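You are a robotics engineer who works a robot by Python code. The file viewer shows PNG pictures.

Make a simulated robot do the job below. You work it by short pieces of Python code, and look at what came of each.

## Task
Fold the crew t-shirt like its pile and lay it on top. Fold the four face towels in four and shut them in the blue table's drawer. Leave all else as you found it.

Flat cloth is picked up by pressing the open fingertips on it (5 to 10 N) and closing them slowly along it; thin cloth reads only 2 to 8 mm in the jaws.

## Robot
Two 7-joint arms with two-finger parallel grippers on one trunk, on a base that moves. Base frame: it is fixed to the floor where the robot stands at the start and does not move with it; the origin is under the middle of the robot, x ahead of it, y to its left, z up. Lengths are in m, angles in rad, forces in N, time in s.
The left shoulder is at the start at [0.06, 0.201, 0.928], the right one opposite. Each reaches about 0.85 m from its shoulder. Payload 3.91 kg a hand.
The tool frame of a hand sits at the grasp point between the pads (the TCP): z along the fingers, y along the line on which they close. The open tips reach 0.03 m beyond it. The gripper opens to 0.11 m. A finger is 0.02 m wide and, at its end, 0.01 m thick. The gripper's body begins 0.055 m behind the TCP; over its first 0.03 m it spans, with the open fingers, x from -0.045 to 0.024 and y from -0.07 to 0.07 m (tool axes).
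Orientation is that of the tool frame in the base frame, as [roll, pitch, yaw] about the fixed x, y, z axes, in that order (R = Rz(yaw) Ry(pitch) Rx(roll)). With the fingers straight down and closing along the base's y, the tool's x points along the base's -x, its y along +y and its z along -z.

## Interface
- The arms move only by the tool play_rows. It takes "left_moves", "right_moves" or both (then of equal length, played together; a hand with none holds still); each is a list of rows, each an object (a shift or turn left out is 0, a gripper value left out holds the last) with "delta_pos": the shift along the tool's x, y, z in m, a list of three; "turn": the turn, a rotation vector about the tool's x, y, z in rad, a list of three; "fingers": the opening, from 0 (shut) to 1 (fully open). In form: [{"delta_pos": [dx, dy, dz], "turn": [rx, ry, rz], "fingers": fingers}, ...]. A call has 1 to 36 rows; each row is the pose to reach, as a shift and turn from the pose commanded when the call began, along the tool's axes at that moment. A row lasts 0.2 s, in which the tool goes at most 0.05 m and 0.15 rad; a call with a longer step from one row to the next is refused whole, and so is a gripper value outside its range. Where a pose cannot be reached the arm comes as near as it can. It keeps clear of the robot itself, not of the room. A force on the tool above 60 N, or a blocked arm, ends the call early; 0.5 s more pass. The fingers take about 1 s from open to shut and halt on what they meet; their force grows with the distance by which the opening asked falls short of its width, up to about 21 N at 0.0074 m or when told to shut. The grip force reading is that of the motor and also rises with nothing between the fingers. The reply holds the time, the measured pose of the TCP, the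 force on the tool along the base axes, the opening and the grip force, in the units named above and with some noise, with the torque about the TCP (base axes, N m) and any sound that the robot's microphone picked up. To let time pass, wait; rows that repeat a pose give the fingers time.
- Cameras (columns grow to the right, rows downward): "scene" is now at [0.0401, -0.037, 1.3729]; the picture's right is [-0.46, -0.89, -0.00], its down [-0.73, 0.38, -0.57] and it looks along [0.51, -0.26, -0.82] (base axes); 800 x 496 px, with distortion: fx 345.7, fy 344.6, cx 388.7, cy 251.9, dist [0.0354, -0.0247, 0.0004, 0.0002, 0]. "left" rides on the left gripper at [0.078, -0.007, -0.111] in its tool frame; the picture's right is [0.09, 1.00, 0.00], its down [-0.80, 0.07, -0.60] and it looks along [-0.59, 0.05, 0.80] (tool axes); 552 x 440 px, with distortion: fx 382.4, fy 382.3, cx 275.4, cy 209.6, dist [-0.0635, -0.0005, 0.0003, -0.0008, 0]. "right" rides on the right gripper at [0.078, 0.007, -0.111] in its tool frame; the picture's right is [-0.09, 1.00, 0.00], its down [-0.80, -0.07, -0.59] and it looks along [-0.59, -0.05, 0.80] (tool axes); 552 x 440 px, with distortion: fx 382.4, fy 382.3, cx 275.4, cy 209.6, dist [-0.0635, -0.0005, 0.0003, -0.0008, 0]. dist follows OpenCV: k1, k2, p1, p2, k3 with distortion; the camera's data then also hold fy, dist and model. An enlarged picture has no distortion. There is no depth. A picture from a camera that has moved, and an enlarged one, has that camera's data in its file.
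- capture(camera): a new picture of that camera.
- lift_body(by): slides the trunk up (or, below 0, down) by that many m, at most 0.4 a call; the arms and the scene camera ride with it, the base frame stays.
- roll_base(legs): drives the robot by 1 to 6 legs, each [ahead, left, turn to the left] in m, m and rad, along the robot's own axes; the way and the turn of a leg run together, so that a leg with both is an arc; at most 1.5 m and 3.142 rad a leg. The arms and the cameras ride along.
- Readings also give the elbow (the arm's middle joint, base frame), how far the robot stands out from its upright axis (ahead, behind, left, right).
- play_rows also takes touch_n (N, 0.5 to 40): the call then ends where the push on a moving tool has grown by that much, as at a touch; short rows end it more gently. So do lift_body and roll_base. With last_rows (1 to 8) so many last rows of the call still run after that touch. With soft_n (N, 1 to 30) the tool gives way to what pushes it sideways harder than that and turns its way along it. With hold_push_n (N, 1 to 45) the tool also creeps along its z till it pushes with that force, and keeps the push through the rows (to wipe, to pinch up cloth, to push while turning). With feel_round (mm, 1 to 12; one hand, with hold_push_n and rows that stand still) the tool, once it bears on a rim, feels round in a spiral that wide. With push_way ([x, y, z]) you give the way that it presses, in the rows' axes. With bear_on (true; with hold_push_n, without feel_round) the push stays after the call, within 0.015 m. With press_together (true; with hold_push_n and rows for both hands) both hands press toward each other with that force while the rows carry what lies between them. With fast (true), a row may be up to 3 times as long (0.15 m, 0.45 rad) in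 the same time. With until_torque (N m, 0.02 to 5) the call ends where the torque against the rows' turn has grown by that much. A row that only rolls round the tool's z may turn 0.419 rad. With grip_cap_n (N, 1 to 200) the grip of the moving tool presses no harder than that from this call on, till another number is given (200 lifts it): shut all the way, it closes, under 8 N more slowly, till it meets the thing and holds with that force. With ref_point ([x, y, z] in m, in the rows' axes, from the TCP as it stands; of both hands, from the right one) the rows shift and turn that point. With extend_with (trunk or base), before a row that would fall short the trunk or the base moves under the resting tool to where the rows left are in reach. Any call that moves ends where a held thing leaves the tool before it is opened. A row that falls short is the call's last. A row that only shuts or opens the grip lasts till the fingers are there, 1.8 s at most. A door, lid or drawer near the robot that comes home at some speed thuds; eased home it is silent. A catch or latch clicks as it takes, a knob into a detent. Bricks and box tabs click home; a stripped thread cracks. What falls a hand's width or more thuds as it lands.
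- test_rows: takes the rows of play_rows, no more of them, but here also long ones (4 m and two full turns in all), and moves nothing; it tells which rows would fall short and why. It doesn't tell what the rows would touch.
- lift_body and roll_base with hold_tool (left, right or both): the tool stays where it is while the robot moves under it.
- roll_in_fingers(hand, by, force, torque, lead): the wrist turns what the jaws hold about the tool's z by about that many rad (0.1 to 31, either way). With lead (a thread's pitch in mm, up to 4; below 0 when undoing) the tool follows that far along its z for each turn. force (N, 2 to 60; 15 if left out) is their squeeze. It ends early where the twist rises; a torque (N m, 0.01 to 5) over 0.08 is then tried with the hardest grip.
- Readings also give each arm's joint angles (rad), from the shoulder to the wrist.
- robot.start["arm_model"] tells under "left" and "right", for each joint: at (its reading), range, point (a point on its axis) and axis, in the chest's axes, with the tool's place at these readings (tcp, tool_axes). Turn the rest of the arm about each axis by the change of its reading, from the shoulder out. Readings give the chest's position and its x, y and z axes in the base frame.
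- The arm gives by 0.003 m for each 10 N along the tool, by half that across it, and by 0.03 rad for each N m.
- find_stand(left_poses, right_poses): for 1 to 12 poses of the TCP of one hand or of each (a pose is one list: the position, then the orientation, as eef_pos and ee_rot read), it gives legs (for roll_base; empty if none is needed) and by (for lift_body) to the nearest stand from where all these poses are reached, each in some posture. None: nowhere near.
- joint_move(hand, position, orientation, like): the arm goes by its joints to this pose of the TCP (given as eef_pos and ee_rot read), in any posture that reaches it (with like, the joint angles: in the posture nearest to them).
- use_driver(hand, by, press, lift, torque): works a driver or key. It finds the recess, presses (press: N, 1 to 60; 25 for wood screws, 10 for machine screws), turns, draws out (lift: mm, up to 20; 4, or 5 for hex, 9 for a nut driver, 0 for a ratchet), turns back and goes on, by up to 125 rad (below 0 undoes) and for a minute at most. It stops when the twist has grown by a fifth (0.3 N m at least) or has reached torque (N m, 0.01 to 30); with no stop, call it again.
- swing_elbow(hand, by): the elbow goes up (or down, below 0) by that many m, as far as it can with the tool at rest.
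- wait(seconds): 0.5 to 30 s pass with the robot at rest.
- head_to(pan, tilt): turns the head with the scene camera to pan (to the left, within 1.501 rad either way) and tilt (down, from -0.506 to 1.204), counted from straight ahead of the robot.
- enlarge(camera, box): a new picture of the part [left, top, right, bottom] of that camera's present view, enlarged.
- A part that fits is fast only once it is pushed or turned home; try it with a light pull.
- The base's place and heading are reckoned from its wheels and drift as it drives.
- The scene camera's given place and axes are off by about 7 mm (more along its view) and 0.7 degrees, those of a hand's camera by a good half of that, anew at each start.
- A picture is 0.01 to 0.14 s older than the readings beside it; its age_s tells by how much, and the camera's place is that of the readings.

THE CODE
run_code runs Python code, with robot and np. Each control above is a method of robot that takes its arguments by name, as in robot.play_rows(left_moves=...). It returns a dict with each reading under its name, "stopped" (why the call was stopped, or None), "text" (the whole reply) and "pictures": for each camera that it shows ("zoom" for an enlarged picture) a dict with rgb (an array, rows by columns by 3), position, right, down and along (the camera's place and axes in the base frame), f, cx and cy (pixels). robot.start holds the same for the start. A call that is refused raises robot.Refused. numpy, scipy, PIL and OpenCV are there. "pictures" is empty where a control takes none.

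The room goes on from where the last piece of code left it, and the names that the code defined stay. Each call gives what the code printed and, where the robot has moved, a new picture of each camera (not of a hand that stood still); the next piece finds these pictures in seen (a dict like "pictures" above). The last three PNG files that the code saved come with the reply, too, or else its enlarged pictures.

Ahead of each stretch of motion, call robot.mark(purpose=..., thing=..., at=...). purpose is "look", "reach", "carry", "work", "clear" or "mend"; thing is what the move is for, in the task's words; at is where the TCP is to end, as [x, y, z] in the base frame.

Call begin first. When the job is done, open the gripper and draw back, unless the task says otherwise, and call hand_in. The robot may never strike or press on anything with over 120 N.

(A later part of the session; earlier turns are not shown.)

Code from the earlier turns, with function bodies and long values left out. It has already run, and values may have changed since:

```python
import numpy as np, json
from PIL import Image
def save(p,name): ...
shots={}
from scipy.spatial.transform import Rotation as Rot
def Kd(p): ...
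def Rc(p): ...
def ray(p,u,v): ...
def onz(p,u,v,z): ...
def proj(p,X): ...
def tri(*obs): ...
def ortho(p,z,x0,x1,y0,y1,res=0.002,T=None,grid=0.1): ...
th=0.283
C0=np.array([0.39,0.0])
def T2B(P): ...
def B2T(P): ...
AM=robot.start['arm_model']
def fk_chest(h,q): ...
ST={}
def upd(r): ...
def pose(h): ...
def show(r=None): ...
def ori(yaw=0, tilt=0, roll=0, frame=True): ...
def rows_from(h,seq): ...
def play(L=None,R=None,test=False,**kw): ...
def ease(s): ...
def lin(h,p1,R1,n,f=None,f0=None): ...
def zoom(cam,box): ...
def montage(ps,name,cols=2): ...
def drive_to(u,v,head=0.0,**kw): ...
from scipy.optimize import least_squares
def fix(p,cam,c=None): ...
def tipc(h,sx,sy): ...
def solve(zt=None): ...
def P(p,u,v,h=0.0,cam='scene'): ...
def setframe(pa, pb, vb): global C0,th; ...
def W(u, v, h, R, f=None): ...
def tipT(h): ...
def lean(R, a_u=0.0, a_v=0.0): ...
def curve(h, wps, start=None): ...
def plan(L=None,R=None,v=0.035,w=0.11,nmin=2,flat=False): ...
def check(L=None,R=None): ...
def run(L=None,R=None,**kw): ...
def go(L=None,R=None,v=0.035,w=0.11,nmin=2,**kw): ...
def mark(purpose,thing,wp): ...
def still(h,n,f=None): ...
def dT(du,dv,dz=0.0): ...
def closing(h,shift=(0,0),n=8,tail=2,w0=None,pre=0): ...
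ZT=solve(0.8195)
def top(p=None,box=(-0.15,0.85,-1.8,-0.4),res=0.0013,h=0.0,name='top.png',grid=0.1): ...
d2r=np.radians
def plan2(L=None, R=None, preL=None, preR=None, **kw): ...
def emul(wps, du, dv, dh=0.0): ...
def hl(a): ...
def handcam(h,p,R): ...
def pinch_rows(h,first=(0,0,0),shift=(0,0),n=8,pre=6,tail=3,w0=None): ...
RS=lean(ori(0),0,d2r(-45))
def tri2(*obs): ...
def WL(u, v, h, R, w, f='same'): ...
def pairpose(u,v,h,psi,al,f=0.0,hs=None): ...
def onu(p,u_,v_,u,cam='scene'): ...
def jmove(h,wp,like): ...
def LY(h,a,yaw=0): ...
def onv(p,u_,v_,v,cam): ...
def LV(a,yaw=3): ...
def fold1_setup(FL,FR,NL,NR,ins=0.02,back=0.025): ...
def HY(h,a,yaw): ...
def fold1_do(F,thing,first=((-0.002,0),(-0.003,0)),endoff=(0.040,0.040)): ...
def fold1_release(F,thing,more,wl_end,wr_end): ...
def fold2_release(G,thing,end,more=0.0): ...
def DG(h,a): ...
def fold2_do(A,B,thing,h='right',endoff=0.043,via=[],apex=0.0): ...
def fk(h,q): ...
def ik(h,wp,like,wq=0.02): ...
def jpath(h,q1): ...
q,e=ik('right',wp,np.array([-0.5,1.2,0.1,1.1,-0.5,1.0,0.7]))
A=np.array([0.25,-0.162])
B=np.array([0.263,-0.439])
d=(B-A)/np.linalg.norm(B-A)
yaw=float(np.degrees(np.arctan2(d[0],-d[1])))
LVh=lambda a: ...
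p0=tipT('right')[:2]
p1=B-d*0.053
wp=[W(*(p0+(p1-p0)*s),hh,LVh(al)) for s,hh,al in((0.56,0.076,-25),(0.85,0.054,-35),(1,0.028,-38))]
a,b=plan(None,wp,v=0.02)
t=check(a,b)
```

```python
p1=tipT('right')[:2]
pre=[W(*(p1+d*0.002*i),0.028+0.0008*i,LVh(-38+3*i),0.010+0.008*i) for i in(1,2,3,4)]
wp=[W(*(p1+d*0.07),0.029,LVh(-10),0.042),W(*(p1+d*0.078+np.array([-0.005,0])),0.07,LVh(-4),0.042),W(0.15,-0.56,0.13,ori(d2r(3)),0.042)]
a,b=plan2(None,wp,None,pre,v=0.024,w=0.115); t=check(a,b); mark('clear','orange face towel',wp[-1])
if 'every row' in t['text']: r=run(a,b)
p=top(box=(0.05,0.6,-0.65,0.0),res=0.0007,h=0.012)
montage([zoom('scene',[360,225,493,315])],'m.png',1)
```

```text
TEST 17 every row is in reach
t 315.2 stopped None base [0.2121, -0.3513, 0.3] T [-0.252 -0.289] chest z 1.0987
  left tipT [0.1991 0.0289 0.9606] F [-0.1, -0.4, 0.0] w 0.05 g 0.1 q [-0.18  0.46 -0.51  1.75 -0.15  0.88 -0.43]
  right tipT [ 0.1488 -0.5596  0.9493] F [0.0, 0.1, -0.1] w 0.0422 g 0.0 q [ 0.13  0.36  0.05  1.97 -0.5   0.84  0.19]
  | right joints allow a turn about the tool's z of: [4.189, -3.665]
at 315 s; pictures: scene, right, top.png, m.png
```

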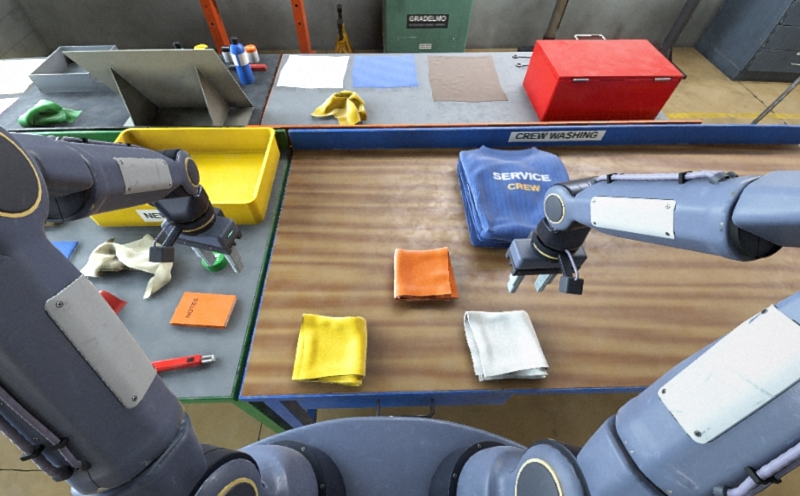

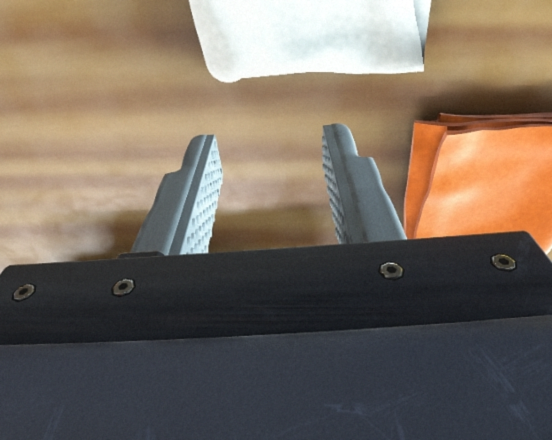

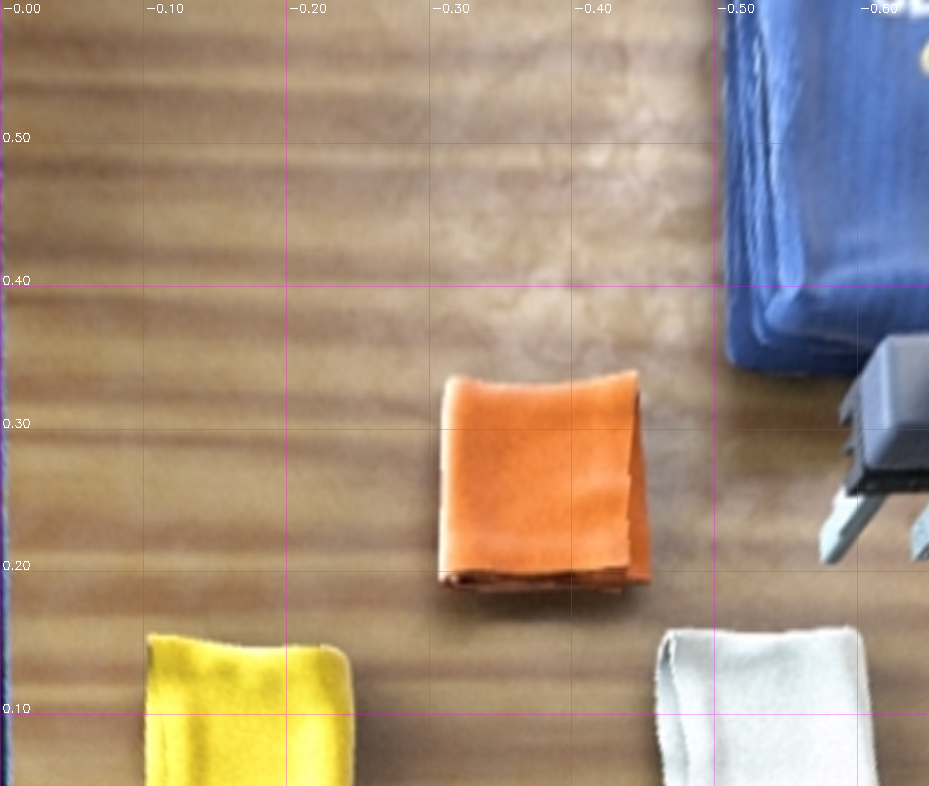

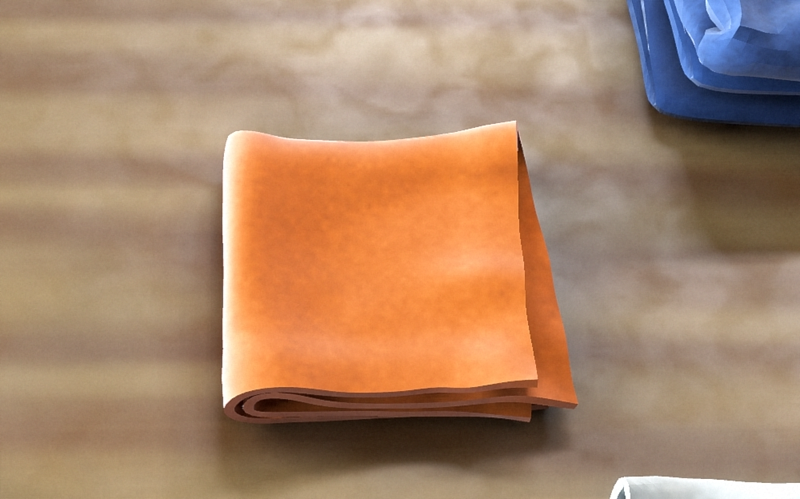

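```python
def spine_grip(h,S,d,thing,via=[],lean_deg=47,w=0.055,depth=0.019,h0=0.0085):
    # S: middle of the fold's front; d: unit direction into the package (table frame, about +-v)
    S=np.array(S,float); d=np.array(d,float); d/=np.linalg.norm(d); sg=1 if d[1]>0 else -1
    yaw=float(np.degrees(np.arctan2(-d[0]*sg,d[1]*sg))); Rs=LV(sg*lean_deg,yaw)
    one=(lambda x:(x,None)) if h=='left' else (lambda x:(None,x))
    mark('reach',thing,WL(*(S+d*depth),h0,Rs,w))
    a,b=plan(*one(via+[WL(*(S-d*0.04),0.04,Rs,w),WL(*(S-d*0.014),h0+0.001,Rs,w)]),v=0.03,w=0.115)
    rows=a if h=='left' else b
    rows+=[WL(*(S+d*x),h0,Rs,w) for x in(-0.004,0.005,0.012,0.016)]
    ws=[w,w,w-0.006,w-0.012,w-0.018,w-0.024,w-0.03,w-0.036,0.015,0.015,0.015,0.015]
    fs=[w-0.006,w-0.012,w-0.018,w-0.024,w-0.03,w-0.036,0.013,0,0,0,0,0]
    close=[WL(*(S+d*(depth+0.0005*i)),h0,Rs,x,f) for i,(x,f) in enumerate(zip(ws,fs))]
    t=check(*one(rows+close))
    if 'every row' not in t['text']: return None
    run(*one(rows)); r=run(*one(close)); return dict(h=h,d=d,sg=sg,yaw=yaw,one=one)
H=spine_grip('left',(0.263,-0.308),(0.02,-1),'orange face towel',via=[W(0.245,-0.17,0.11,LV(-30,-4),0.055)])
```

```text
TEST 29 every row is in reach
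t 319.0 stopped None base [0.2121, -0.3513, 0.3] T [-0.252 -0.289] chest z 1.0989
  left tipT [ 0.2649 -0.3418  0.848 ] F [-1.9, 2.9, 3.3] w 0.0559 g 0.0 q [-0.03  1.08  0.1   1.55  0.74  0.58 -0.54]
  right tipT [ 0.1496 -0.5593  0.949 ] F [-0.2, 0.1, 0.1] w 0.0422 g 0.1 q [ 0.13  0.36  0.05  1.97 -0.5   0.85  0.19]
  | left joints allow a turn about the tool's z of: [3.665, -3.84]
t 321.6 stopped None base [0.2121, -0.3513, 0.3] T [-0.252 -0.289] chest z 1.0989
  left tipT [ 0.2639 -0.3378  0.8336] F [-0.3, -0.8, 2.7] w 0.0086 g 20.8 q [ 0.01  1.11  0.11  1.54  0.74  0.58 -0.58]
  right tipT [ 0.1495 -0.5596  0.949 ] F [-0.3, 0.1, 0.0] w 0.0422 g 0.0 q [ 0.13  0.36  0.05  1.97 -0.5   0.85  0.19]
  | left joints allow a turn about the tool's z of: [3.665, -3.84]
at 322 s; pictures: scene, left
```

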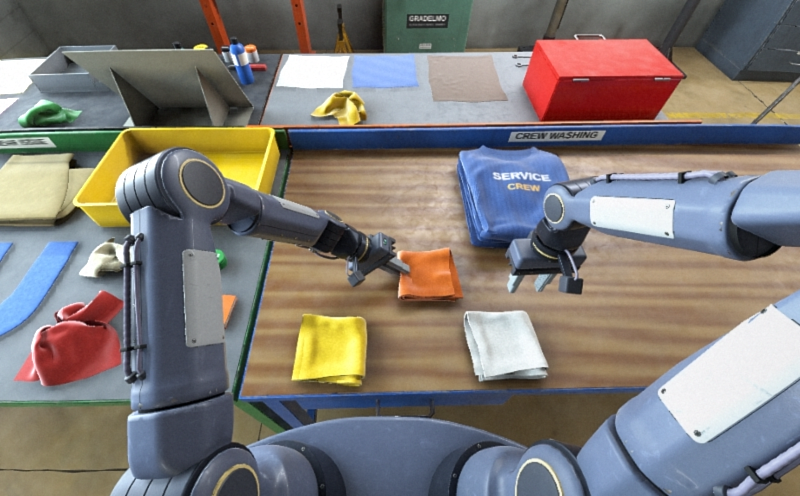

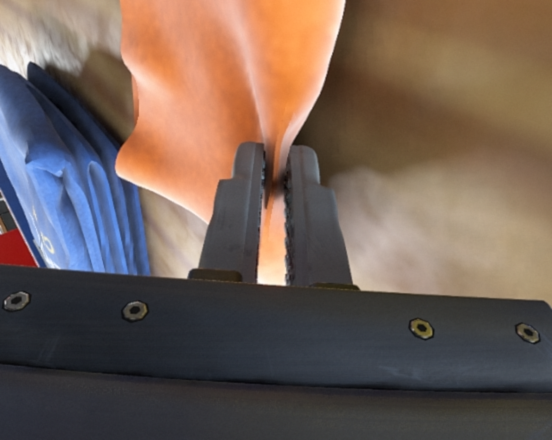

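```python
wl=[W(0.262,-0.333,0.05,LV(-45,1)),W(0.25,-0.22,0.17,LV(-35,1)),W(0.25,-0.05,0.21,LV(-30,1))]
a,b=plan(wl,None,v=0.028); t=check(a,b)
mark('carry','orange face towel',W(-0.15,-0.4,-0.1,RS))
if 'every row' in t['text']: r=run(a,b)
mark('reach','drawer',W(-0.04,-0.33,-0.10,RS))
r=drive_to(-0.75,-0.27,head=0.0); show(r)
p=top(box=(-0.4,0.5,-0.8,0.2),res=0.001,h=0.0)
zd=zoom('scene',[310,170,500,290]); montage([zd],'m.png',1)
```

```text
TEST 15 every row is in reach
t 325.1 stopped None base [0.2121, -0.3513, 0.3] T [-0.252 -0.289] chest z 1.0979
  left tipT [ 0.2489 -0.052   1.0301] F [-0.4, -0.3, -0.5] w 0.0082 g 21.3 q [ 0.02  0.5  -0.31  1.47  0.33  1.25 -0.38]
  right tipT [ 0.1495 -0.5592  0.9491] F [-0.3, 0.1, 0.1] w 0.0422 g 0.0 q [ 0.13  0.36  0.05  1.97 -0.5   0.85  0.19]
  | left joints allow a turn about the tool's z of: [3.665, -3.84]
legs [[-0.498  0.016  0.014]]
t 328.4 stopped None base [-0.2673, -0.4826, 0.318] T [-0.748 -0.266] chest z 1.098
  left tipT [-0.2527 -0.0205  1.0298] F [-0.1, -0.4, -0.8] w 0.0082 g 21.1 q [ 0.02  0.5  -0.31  1.47  0.33  1.24 -0.38]
  right tipT [-0.3414 -0.5297  0.9493] F [-0.3, 0.0, 0.2] w 0.0422 g 0.0 q [ 0.13  0.36  0.05  1.97 -0.5   0.85  0.19]
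at 330 s; pictures: scene, right, left, top.png, m.png
```

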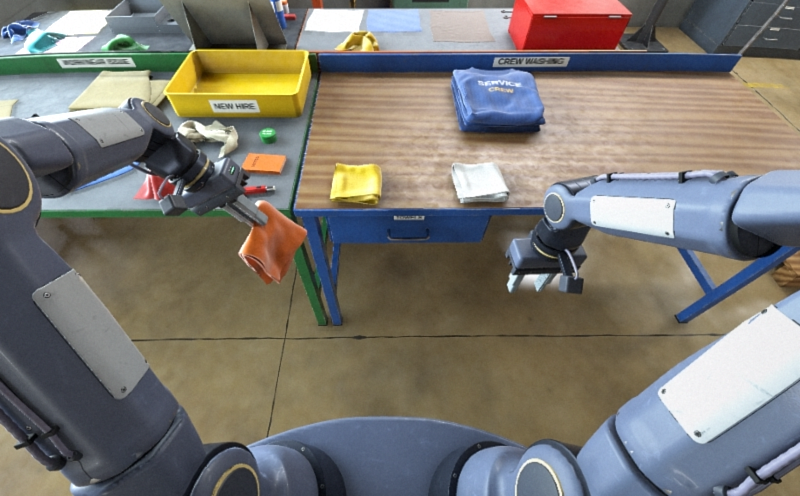

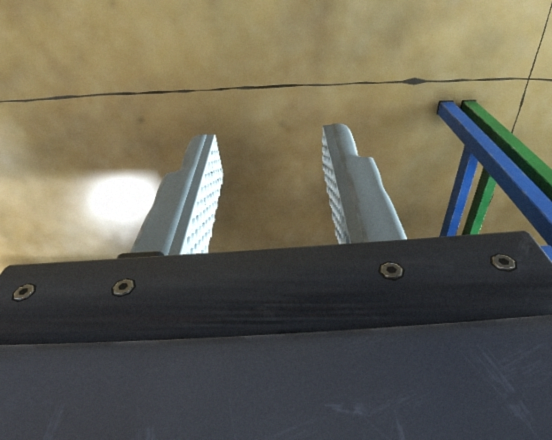

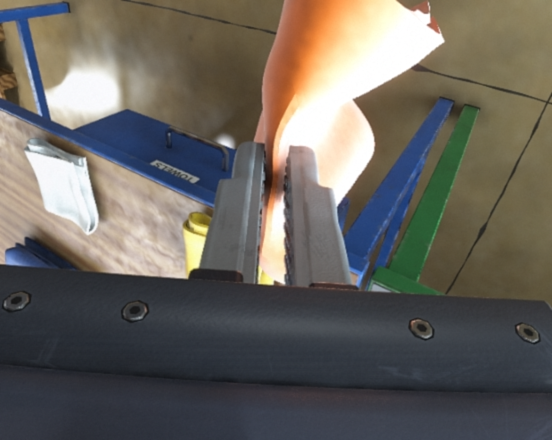

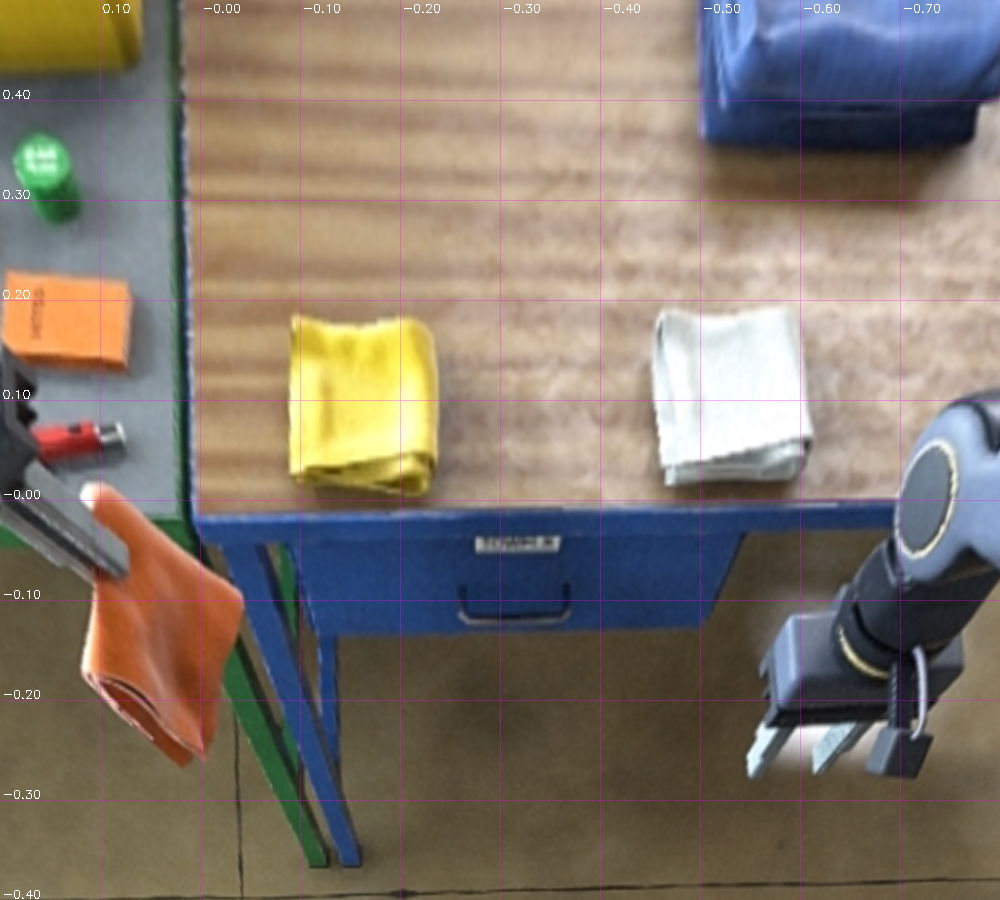

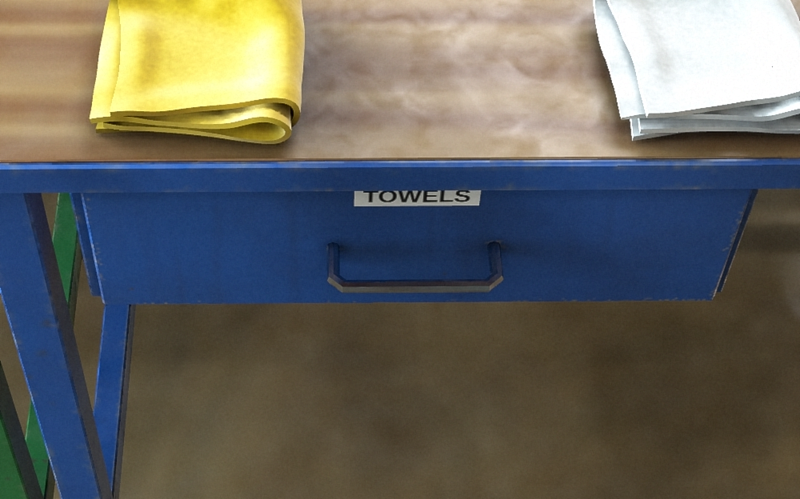

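```python
sc=seen['scene']; zl=zoom('left',[60,90,260,210]); zc=zoom('scene',[270,180,403,263]); ze=zoom('scene',[600,165,800,290])
montage([zl,zc,ze],'m.png')
print(P(zd,0,161),P(zd,400,159),P(zd,799,157))
```

```text
[-0.01523722 -0.03507766  0.8190783 ] [-0.00949271 -0.30722734  0.8190783 ] [-0.00373998 -0.57954579  0.8190783 ]
at 331 s; pictures: m.png
```

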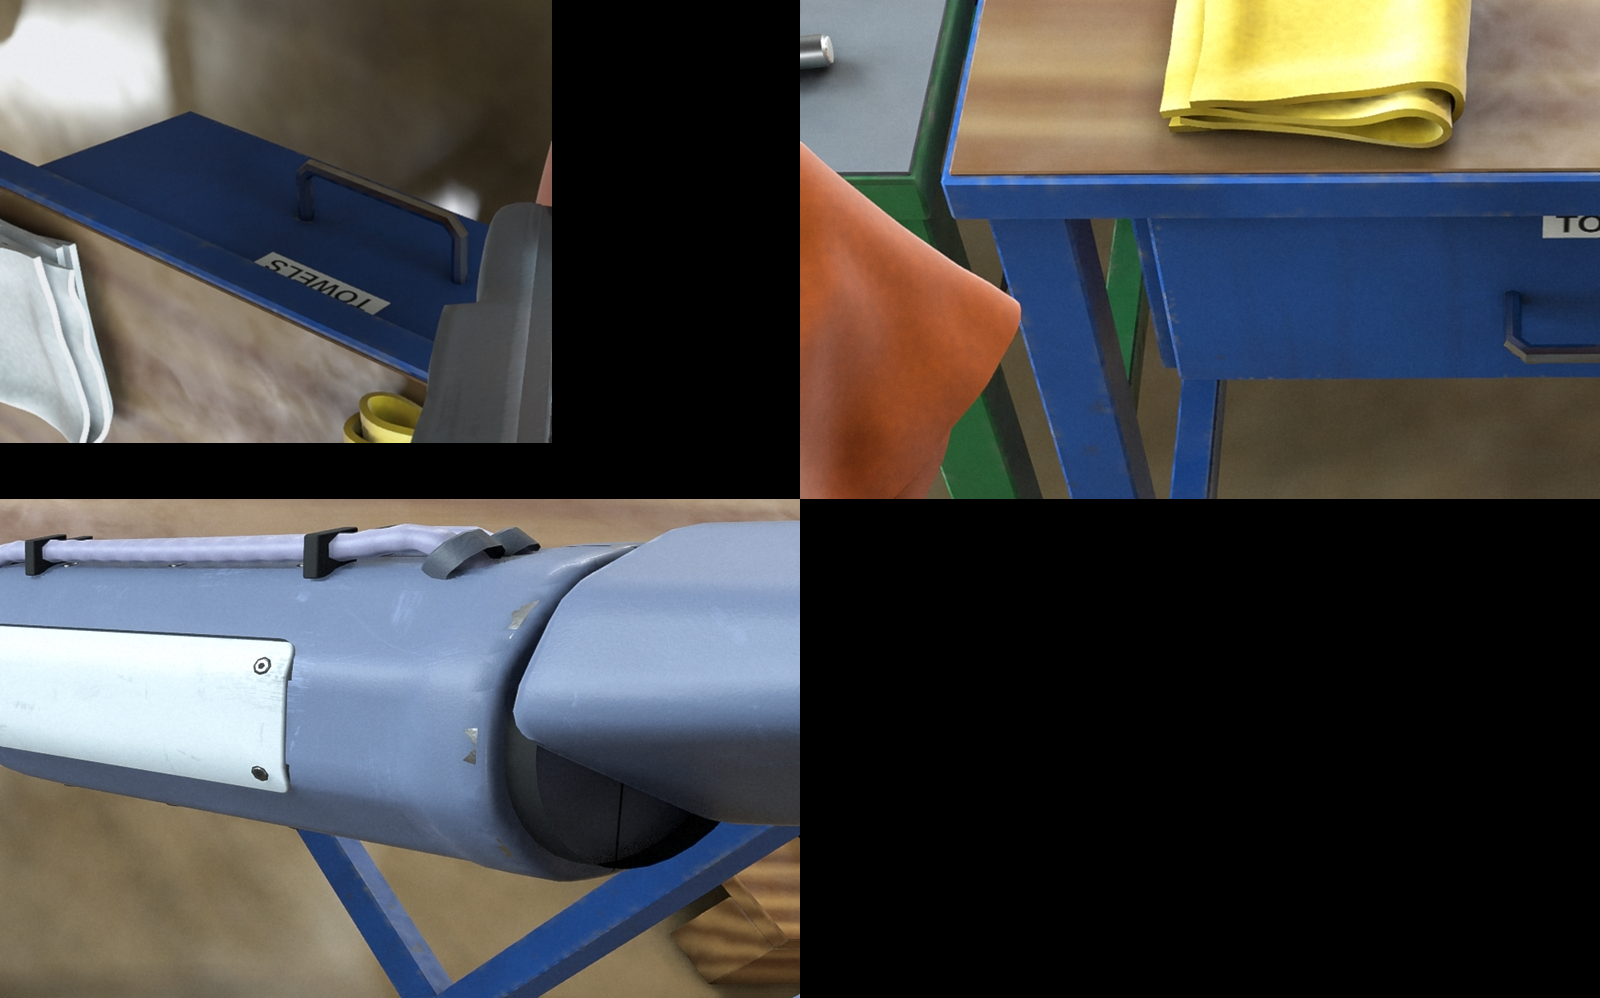

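```python
pl=T2B(P(zc,149,174))[0]; pr=T2B(P(zd,799,157))[0]
setframe(pl,pr,-float(np.linalg.norm((pl-pr)[:2]))); print(th,C0)
for n,(a_,b_) in dict(barR=((488,287),(313,167)),barL=((343,287),(455,224)),rootR=((495,246),(306,215)),rootL=((333,247),(460,279)),botR=((712,298),(190,112)),labR=((480,204),(272,253)),labL=((354,206),(391,302))).items():
    print(n,tri2((zd,'scene',*a_),(zl,'left',*b_)))
print(onu(zd,105,303,0.03),onu(zd,712,298,0.03),onu(zd,88,193,0.03))
show()
```

```text
0.3364227529519487 [ 0.34534006 -0.00036362]
barR (array([-0.0246, -0.3783, -0.1096]), [0.0, 0.0])
barL (array([-0.0216, -0.2721, -0.1122]), [0.0001, 0.0001])
rootR (array([ 0.0115, -0.3859, -0.1078]), [0.001, 0.001])
rootL (array([ 0.0122, -0.2649, -0.1081]), [0.0007, 0.0007])
botR (array([ 0.0148, -0.5637, -0.1772]), [0.0012, 0.0012])
labR (array([ 0.0134, -0.3711, -0.0621]), [0.0006, 0.0006])
labL (array([ 0.0118, -0.28  , -0.0618]), [0.0007, 0.0007])
[ 0.03       -0.08215267 -0.1963979 ] [ 0.03       -0.57011968 -0.19492944] [ 0.03       -0.0863953  -0.06532157]
t 328.4 stopped None base [-0.2673, -0.4826, 0.318] T [-0.737 -0.253] chest z 1.098
  left tipT [-0.2365 -0.0183  1.0298] F [-0.1, -0.4, -0.8] w 0.0082 g 21.1 q [ 0.02  0.5  -0.31  1.47  0.33  1.24 -0.38]
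  right tipT [-0.3365 -0.5255  0.9493] F [-0.3, 0.0, 0.2] w 0.0422 g 0.0 q [ 0.13  0.36  0.05  1.97 -0.5   0.85  0.19]
at 331 s; pictures: none, as the robot has not moved
```

```python
RD=lean(ori(d2r(90)),d2r(65)); zt=np.array([np.sin(d2r(65)),-np.cos(d2r(65))])
def WB(s,f,du=0.0): return W(-0.024+du+zt[0]*s,-0.325,-0.110+zt[1]*s,RD,f)
wr=[W(-0.17,-0.37,0.0,lean(ori(d2r(65)),d2r(48)),0.036),WB(-0.045,0.034),WB(-0.015,0.034)]
a,b=plan(None,wr,v=0.032,w=0.12); t=check(a,b)
check(None,b+[WB(0.019,0.034),WB(0.019,0.0,-0.15),WB(0.019,0.0,-0.26),WB(0.019,0.0,-0.30)])
mark('reach','drawer',WB(0.019,0.034))
if 'every row' in t['text']: r=run(a,b)
```

```text
TEST 18 every row is in reach
TEST 22 every row is in reach
t 334.8 stopped None base [-0.2673, -0.4826, 0.318] T [-0.737 -0.253] chest z 1.0971
  left tipT [-0.2361 -0.0177  1.0294] F [-0.2, -0.7, -0.8] w 0.0082 g 20.6 q [ 0.02  0.49 -0.31  1.48  0.33  1.24 -0.38]
  right tipT [-0.0375 -0.3244  0.7148] F [-0.4, 2.2, 0.1] w 0.0334 g 0.0 q [-0.22  1.63 -0.22  1.23 -2.8   0.82  1.31]
  | right joints allow a turn about the tool's z of: [1.92, -5.411]
at 335 s; pictures: scene, right
```

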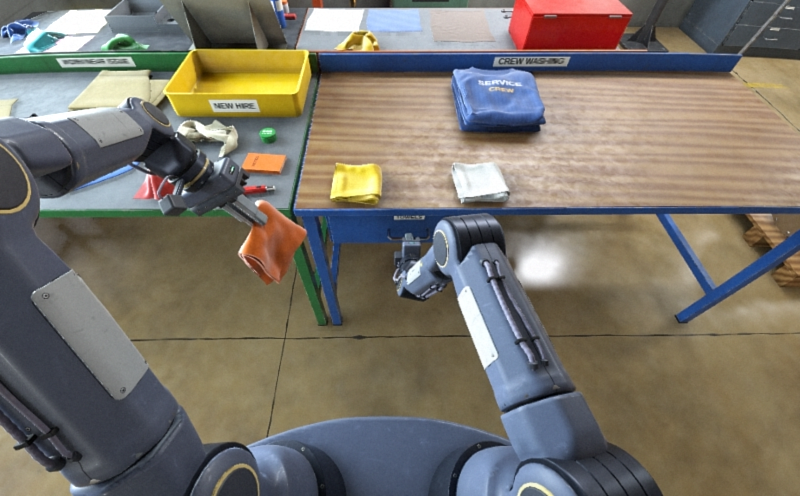

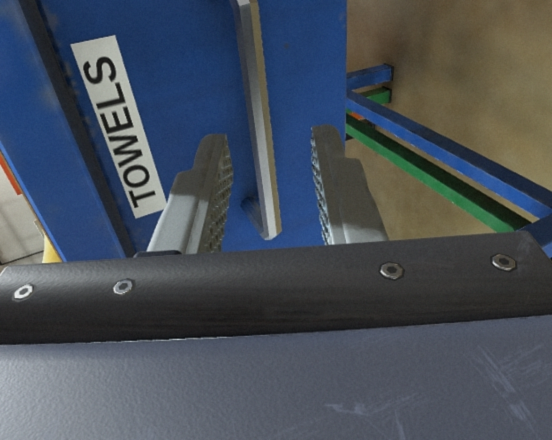

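```python
print(proj(fix(seen['right'],'right'),T2B([[-0.024,-0.325,ZT-0.110],[-0.024,-0.378,ZT-0.110],[-0.024,-0.272,ZT-0.110]])))
_,b=plan(None,[WB(0.018,0.034)],v=0.012)
b+=[WB(0.018,0.0)]
r=run(None,b)
mark('work','drawer',WB(0.018,0,-0.28))
if ST['right_width']>0.005:
    p0,Rr=pose('right'); ds=[0.004,0.012,0.024,0.04,0.06,0.08,0.10,0.12,0.14,0.16,0.177,0.19,0.2]
    r=run(None,[(p0+dT(-x,0),Rr,None) for x in ds],soft_n=8)
```

```text
[[268.80102576 135.51695674]
 [254.63507878   4.98999994]
 [278.7216787  227.48826695]]
t 336.9 stopped None base [-0.2673, -0.4826, 0.318] T [-0.737 -0.253] chest z 1.0972
  left tipT [-0.2362 -0.0177  1.0293] F [-0.3, -0.8, -0.8] w 0.0082 g 21.1 q [ 0.02  0.49 -0.31  1.48  0.33  1.24 -0.38]
  right tipT [-0.0056 -0.3253  0.7046] F [1.2, 2.3, 5.5] w 0.0099 g 20.9 q [-0.2   1.69 -0.23  1.05 -2.78  0.72  1.27]
  | right joints allow a turn about the tool's z of: [1.92, -5.236]
t 339.9 stopped None base [-0.2673, -0.4826, 0.318] T [-0.737 -0.253] chest z 1.0972
  left tipT [-0.236  -0.0178  1.0293] F [-0.5, -0.7, -0.6] w 0.0082 g 21.4 q [ 0.02  0.49 -0.31  1.48  0.33  1.24 -0.38]
  right tipT [-0.201  -0.3257  0.7051] F [11.4, 5.1, 3.7] w 0.0099 g 20.8 q [-0.28  1.64 -0.16  1.75 -2.81  1.35  1.44]
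  | right joints allow a turn about the tool's z of: [1.571, -5.236]
at 340 s; pictures: scene, right
```

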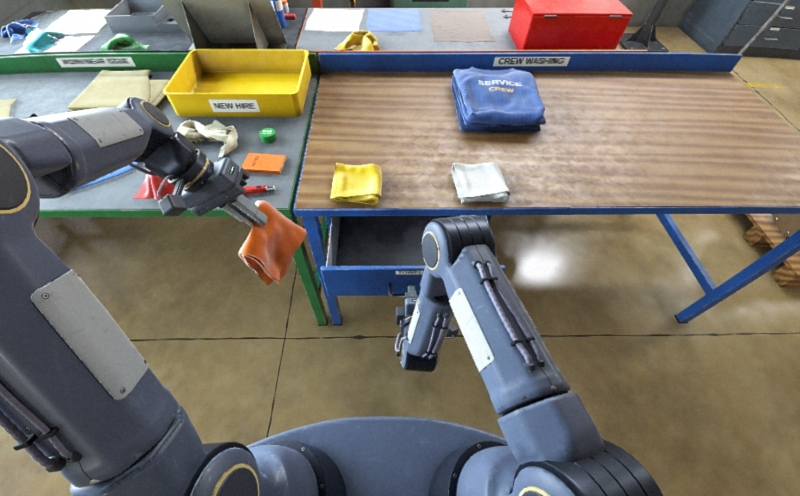

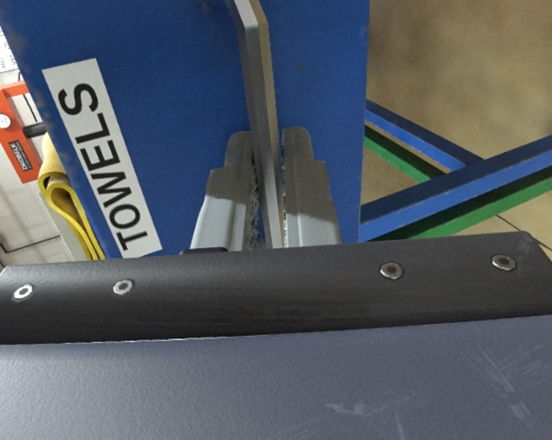

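```python
p0,Rr=pose('right'); ds=np.arange(1,11)*0.0105
r=run(None,[(p0+dT(-x,0),Rr,None) for x in ds],touch_n=10)
```

```text
t 344.6 stopped None base [-0.2673, -0.4826, 0.318] T [-0.737 -0.253] chest z 1.0999
  left tipT [-0.2359 -0.0176  1.0293] F [-0.3, -0.6, -0.6] w 0.0082 g 20.7 q [ 0.02  0.5  -0.31  1.48  0.33  1.24 -0.38]
  right tipT [-0.3068 -0.3259  0.7053] F [11.5, 4.0, 3.2] w 0.0099 g 21.0 q [-0.43  1.78 -0.16  1.96 -2.66  1.62  1.64]
  | right joints allow a turn about the tool's z of: [1.571, -1.396]
at 345 s; pictures: scene, right
```

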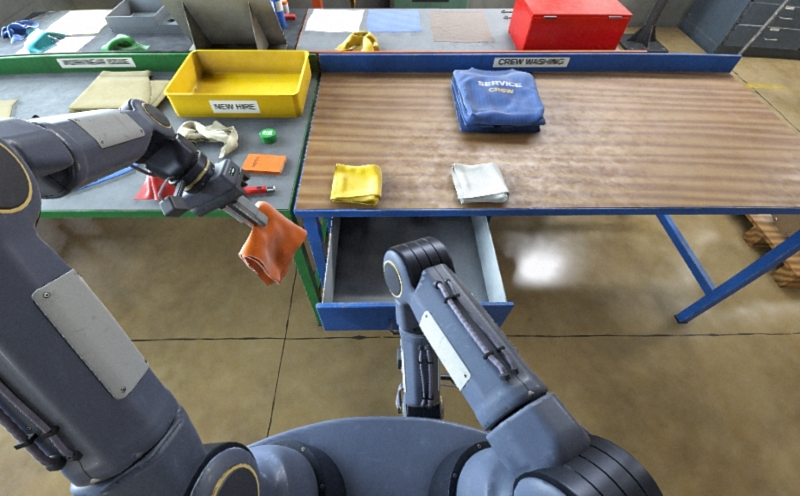

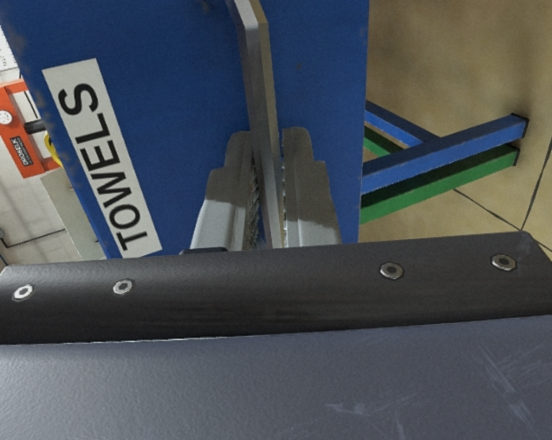

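```python
du=tipT('right')[0]-(-0.024+zt[0]*0.018)
pre=[WB(0.018,0.034,du+0.002)]
wr=[WB(-0.015,0.034,du),W(-0.36,-0.42,-0.04,lean(ori(d2r(75)),d2r(45)),0.04),W(-0.33,-0.62,0.10,lean(ori(d2r(20)),d2r(10),d2r(15)),0.055)]
_,b=plan2(None,wr[:1],None,pre,v=0.015)
_,b=plan2(None,wr[1:],None,b,v=0.03,w=0.12); t=check(None,b)
mark('clear','drawer',wr[-1])
if 'every row' in t['text']: r=run(None,b)
zd=zoom('scene',[295,195,535,345]); montage([zd],'m.png',1)
```

```text
TEST 21 right hand would fall short: row 3, 4, 5, 6, 7, 8, 9, 10, 11, 12, 13, 14, 15, 16, 17, 18, 19, 20, 21 (row 3: the arm would meet the robot's body; short by 0.004 m and 0.0 rad; another posture of the arm reaches the last pose; with extend_with the robot looks for a place from which the rows are in reach)
at 345 s; pictures: scene, m.png
```

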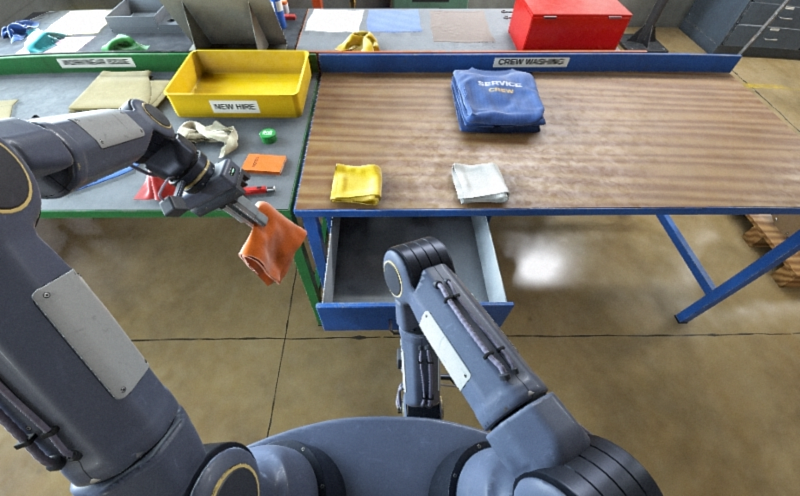

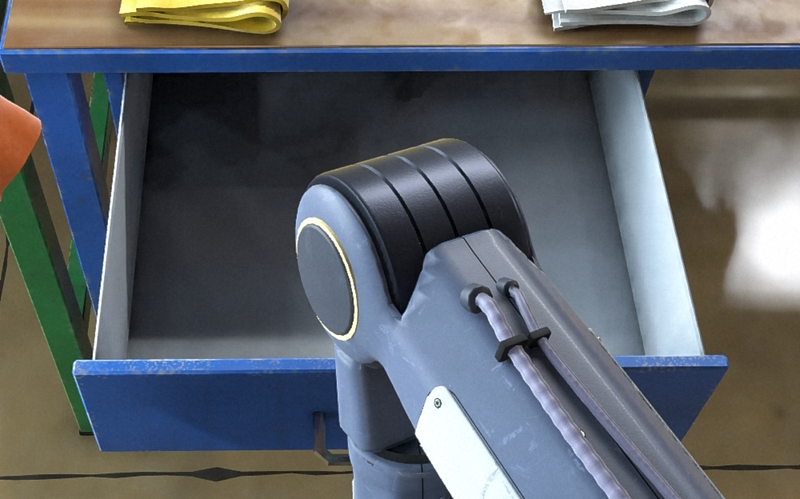

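```python
ub=-0.024+du
def WB2(s,al,f,dv=0.0,yaw=90):
    z_=np.array([np.sin(d2r(al)),-np.cos(d2r(al))]); return W(ub+z_[0]*s,-0.325+dv,-0.110+z_[1]*s,lean(ori(d2r(yaw)),d2r(al)),f)
pre=[WB(0.018,0.036,du+0.002)]
w1=[WB2(0.004,56,0.036),WB2(-0.018,45,0.036)]
w2=[W(-0.355,-0.40,-0.02,lean(ori(d2r(75)),d2r(30)),0.04),W(-0.33,-0.62,0.10,lean(ori(d2r(20)),d2r(5),d2r(15)),0.055)]
_,b=plan2(None,w1+w2,None,pre,v=0.028,w=0.11); t=check(None,b)
if 'every row' in t['text']: r=run(None,b)
zd=zoom('scene',[295,195,535,345]); montage([zd],'m.png',1)
```

```text
TEST 20 every row is in reach
t 349.0 stopped None base [-0.2673, -0.4826, 0.318] T [-0.737 -0.253] chest z 1.0978
  left tipT [-0.2361 -0.0185  1.0297] F [-0.7, -0.4, -0.4] w 0.0082 g 20.9 q [ 0.02  0.5  -0.31  1.48  0.33  1.24 -0.38]
  right tipT [-0.3339 -0.6197  0.9179] F [-0.6, 0.0, 0.0] w 0.0548 g 0.0 q [-0.24  0.65 -1.05  1.82 -2.48 -0.96  1.69]
  | right joints allow a turn about the tool's z of: [1.571, -4.887]
at 349 s; pictures: scene, right, m.png
```

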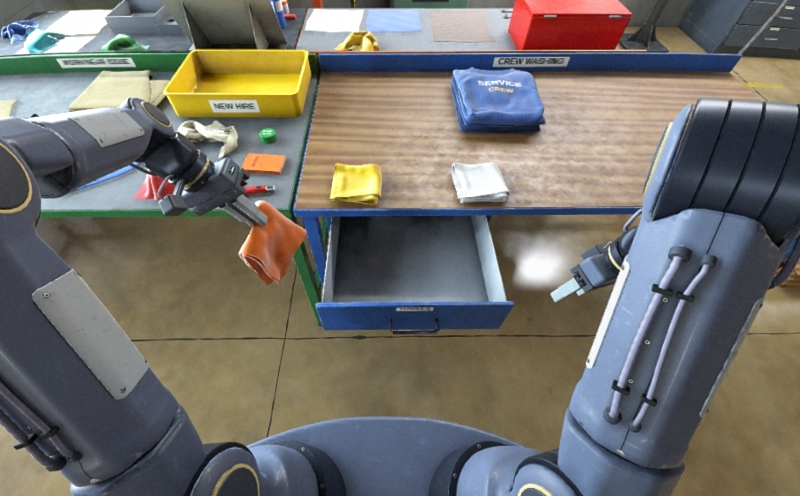

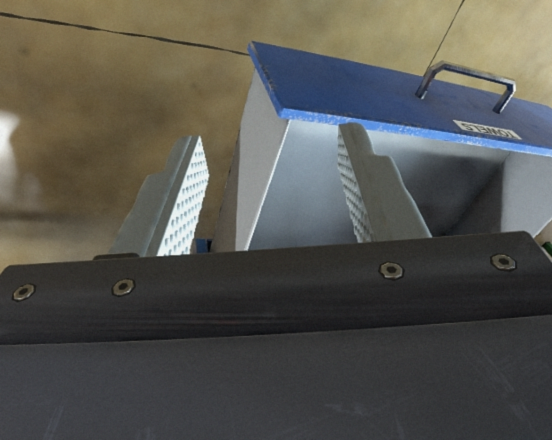

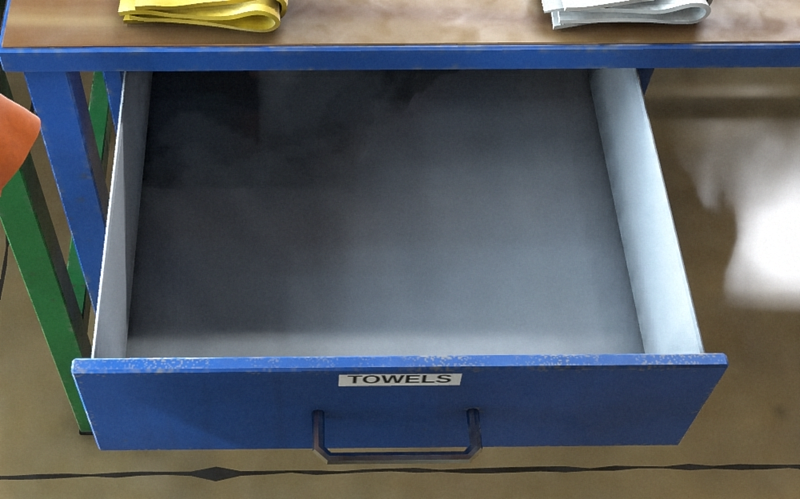

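```python
Zb=[zoom('scene',b) for b in [[295,0,428,83],[395,0,528,83],[0,0,160,100],[130,105,263,188]]]
montage(Zb,'m1.png')
keep=(th,C0.copy())
th,C0=0.3142567305645283,np.array([0.36213926,0.00183794])
Image.fromarray(ortho(fix(shots['e'],'scene'),ZT,0.7,1.7,-1.3,0.3,0.0015,T=T2B)).save('o1.png')
Image.fromarray(ortho(fix(shots['a'],'scene'),ZT,-0.1,1.7,-1.0,1.9,0.0025,T=T2B)).save('o2.png')
th,C0=keep
```

```text
at 349 s; pictures: m1.png, o1.png, o2.png
```

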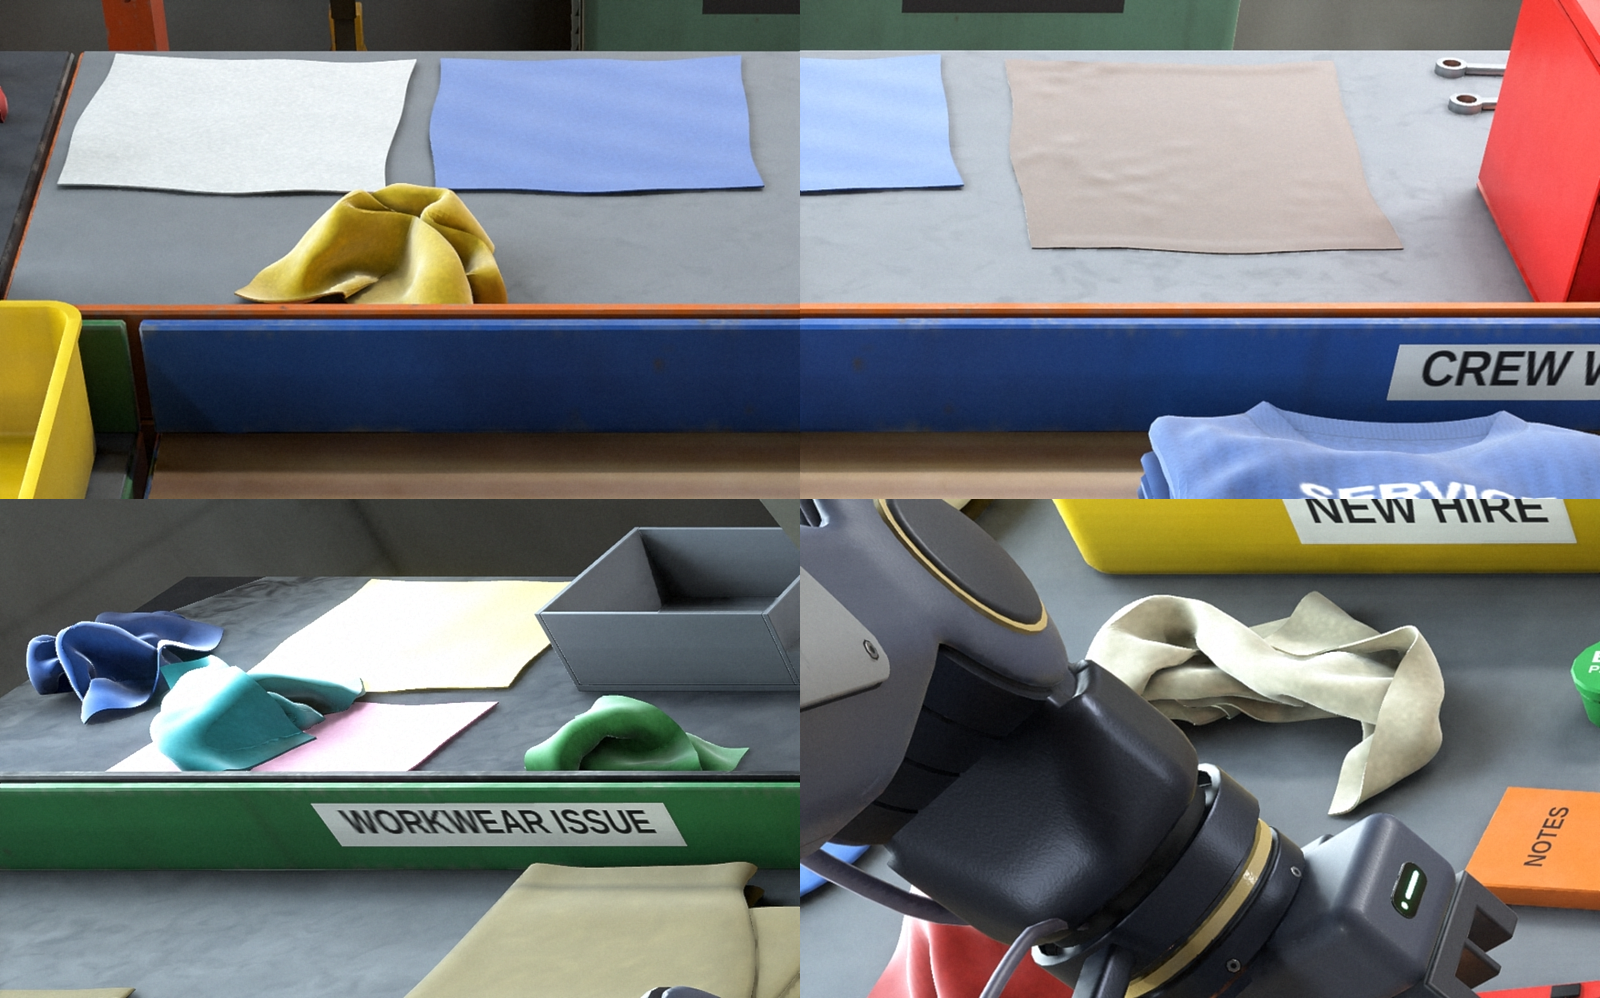

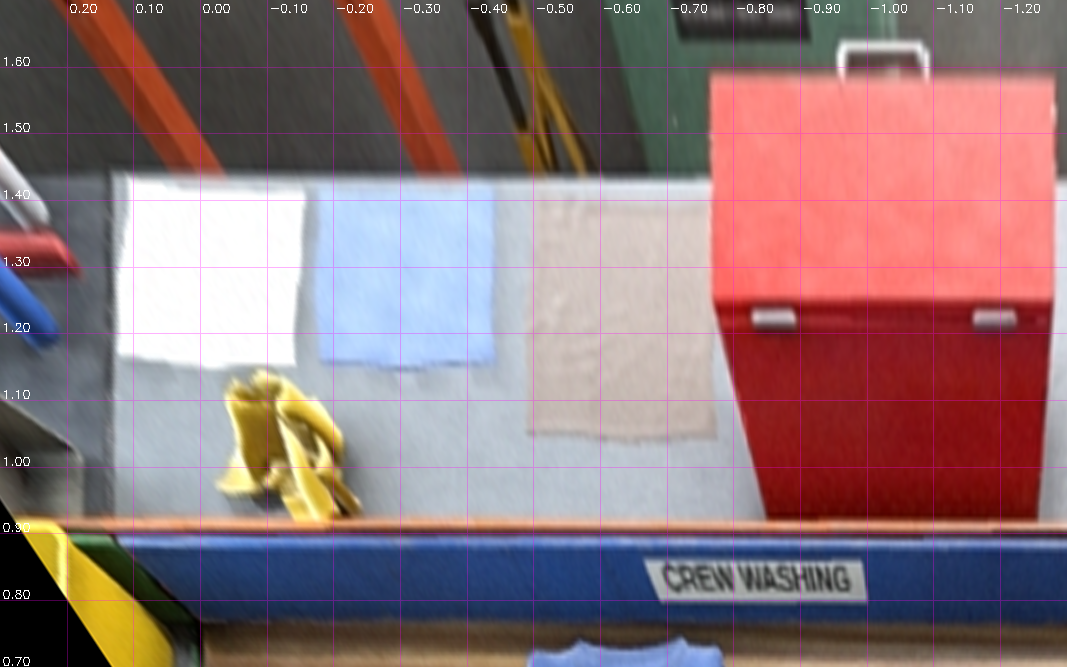

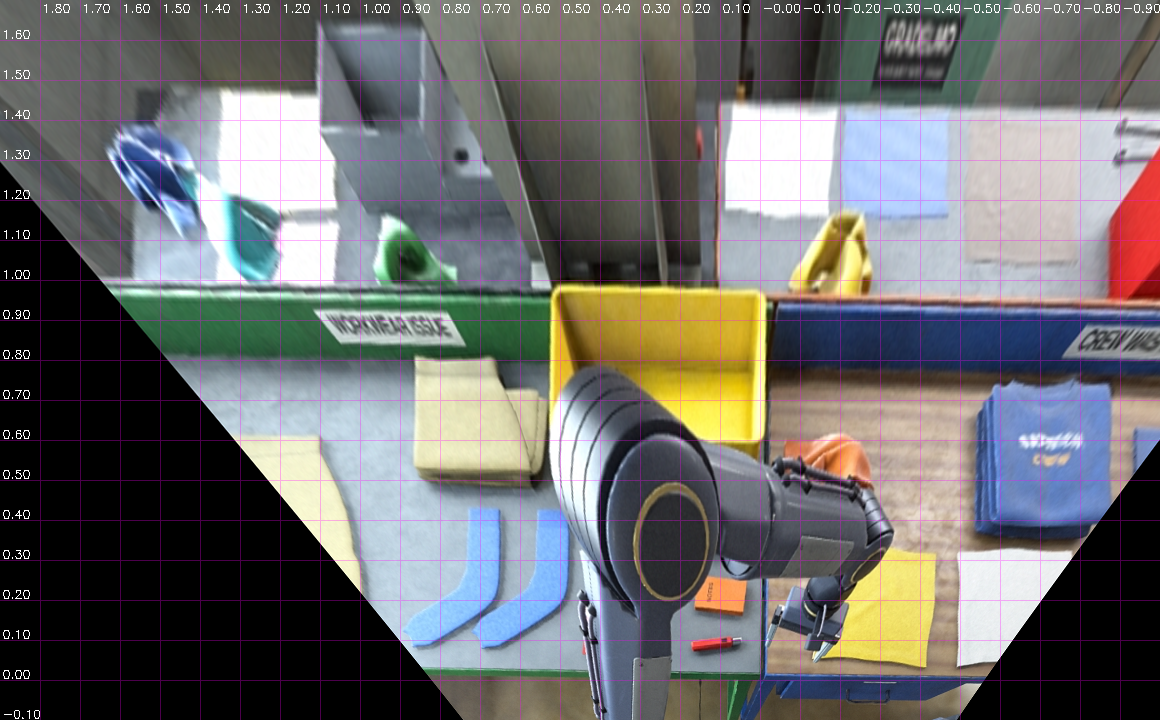

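```python
zr=zoom('right',[220,100,552,280])
im=(255*(zr['rgb']/255.0)**0.6).astype(np.uint8); Image.fromarray(im).save('m.png')
robot.mark(purpose='look',thing='fourth face towel',at=[float(x) for x in pose('right')[0]])
r=upd(robot.head_to(pan=1.1,tilt=0.55))
shots['L']=robot.capture(camera='scene')['pictures']['scene']
```

```text
at 351 s; pictures: scene, m.png
```

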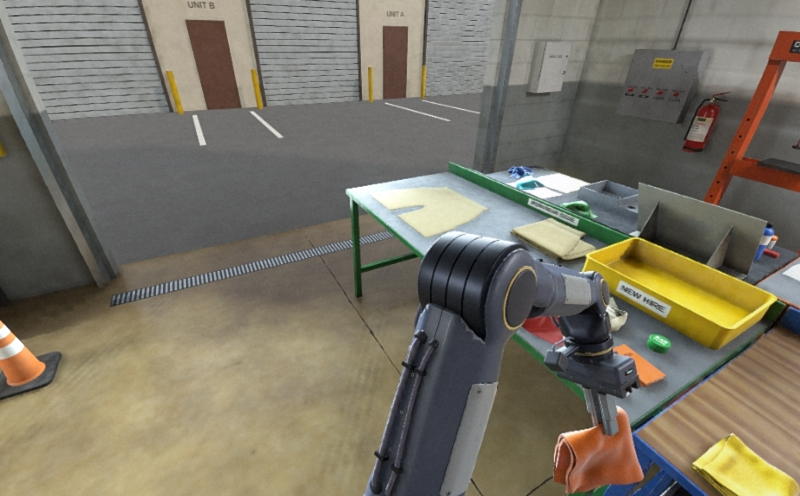

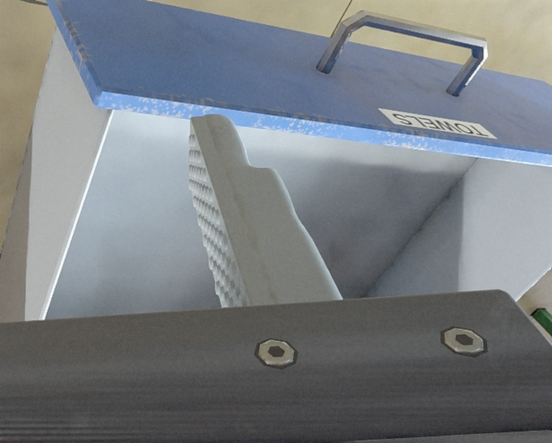

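```python
wt,e_=tri2((zd,'scene',702,353),(zr,'right',110,110)); print('wall top right',wt,e_)
print('panel top right',tri2((zd,'scene',727,362),(zr,'right',97,104)))
vr=wt[1]+0.001
print([np.round(onv(zd,*q,vr,'scene'),3) for q in[(641,352),(590,72),(637,72)]])
for hh in(wt[2],): print(P(zd,94,357,hh),P(zd,124,72,hh))
print([np.round(P(zd,*q,-0.168),3) for q in[(128,357),(152,72),(641,352),(590,72)]])
```

```text
wall top right [-0.2722 -0.5513 -0.0458] [0.0001, 0.0001]
panel top right (array([-0.2828, -0.5644, -0.0351]), [0.0022, 0.0022])
[array([-0.199, -0.55 , -0.181]), array([ 0.117, -0.55 , -0.166]), array([ 0.004, -0.55 , -0.041])]
[-0.27169476 -0.09952192  0.7732783 ] [ 0.01150561 -0.09674271  0.7732783 ]
[array([-0.207, -0.103,  0.651]), array([ 0.122, -0.1  ,  0.651]), array([-0.206, -0.546,  0.651]), array([ 0.118, -0.551,  0.651])]
at 351 s; pictures: none, as the robot has not moved
```

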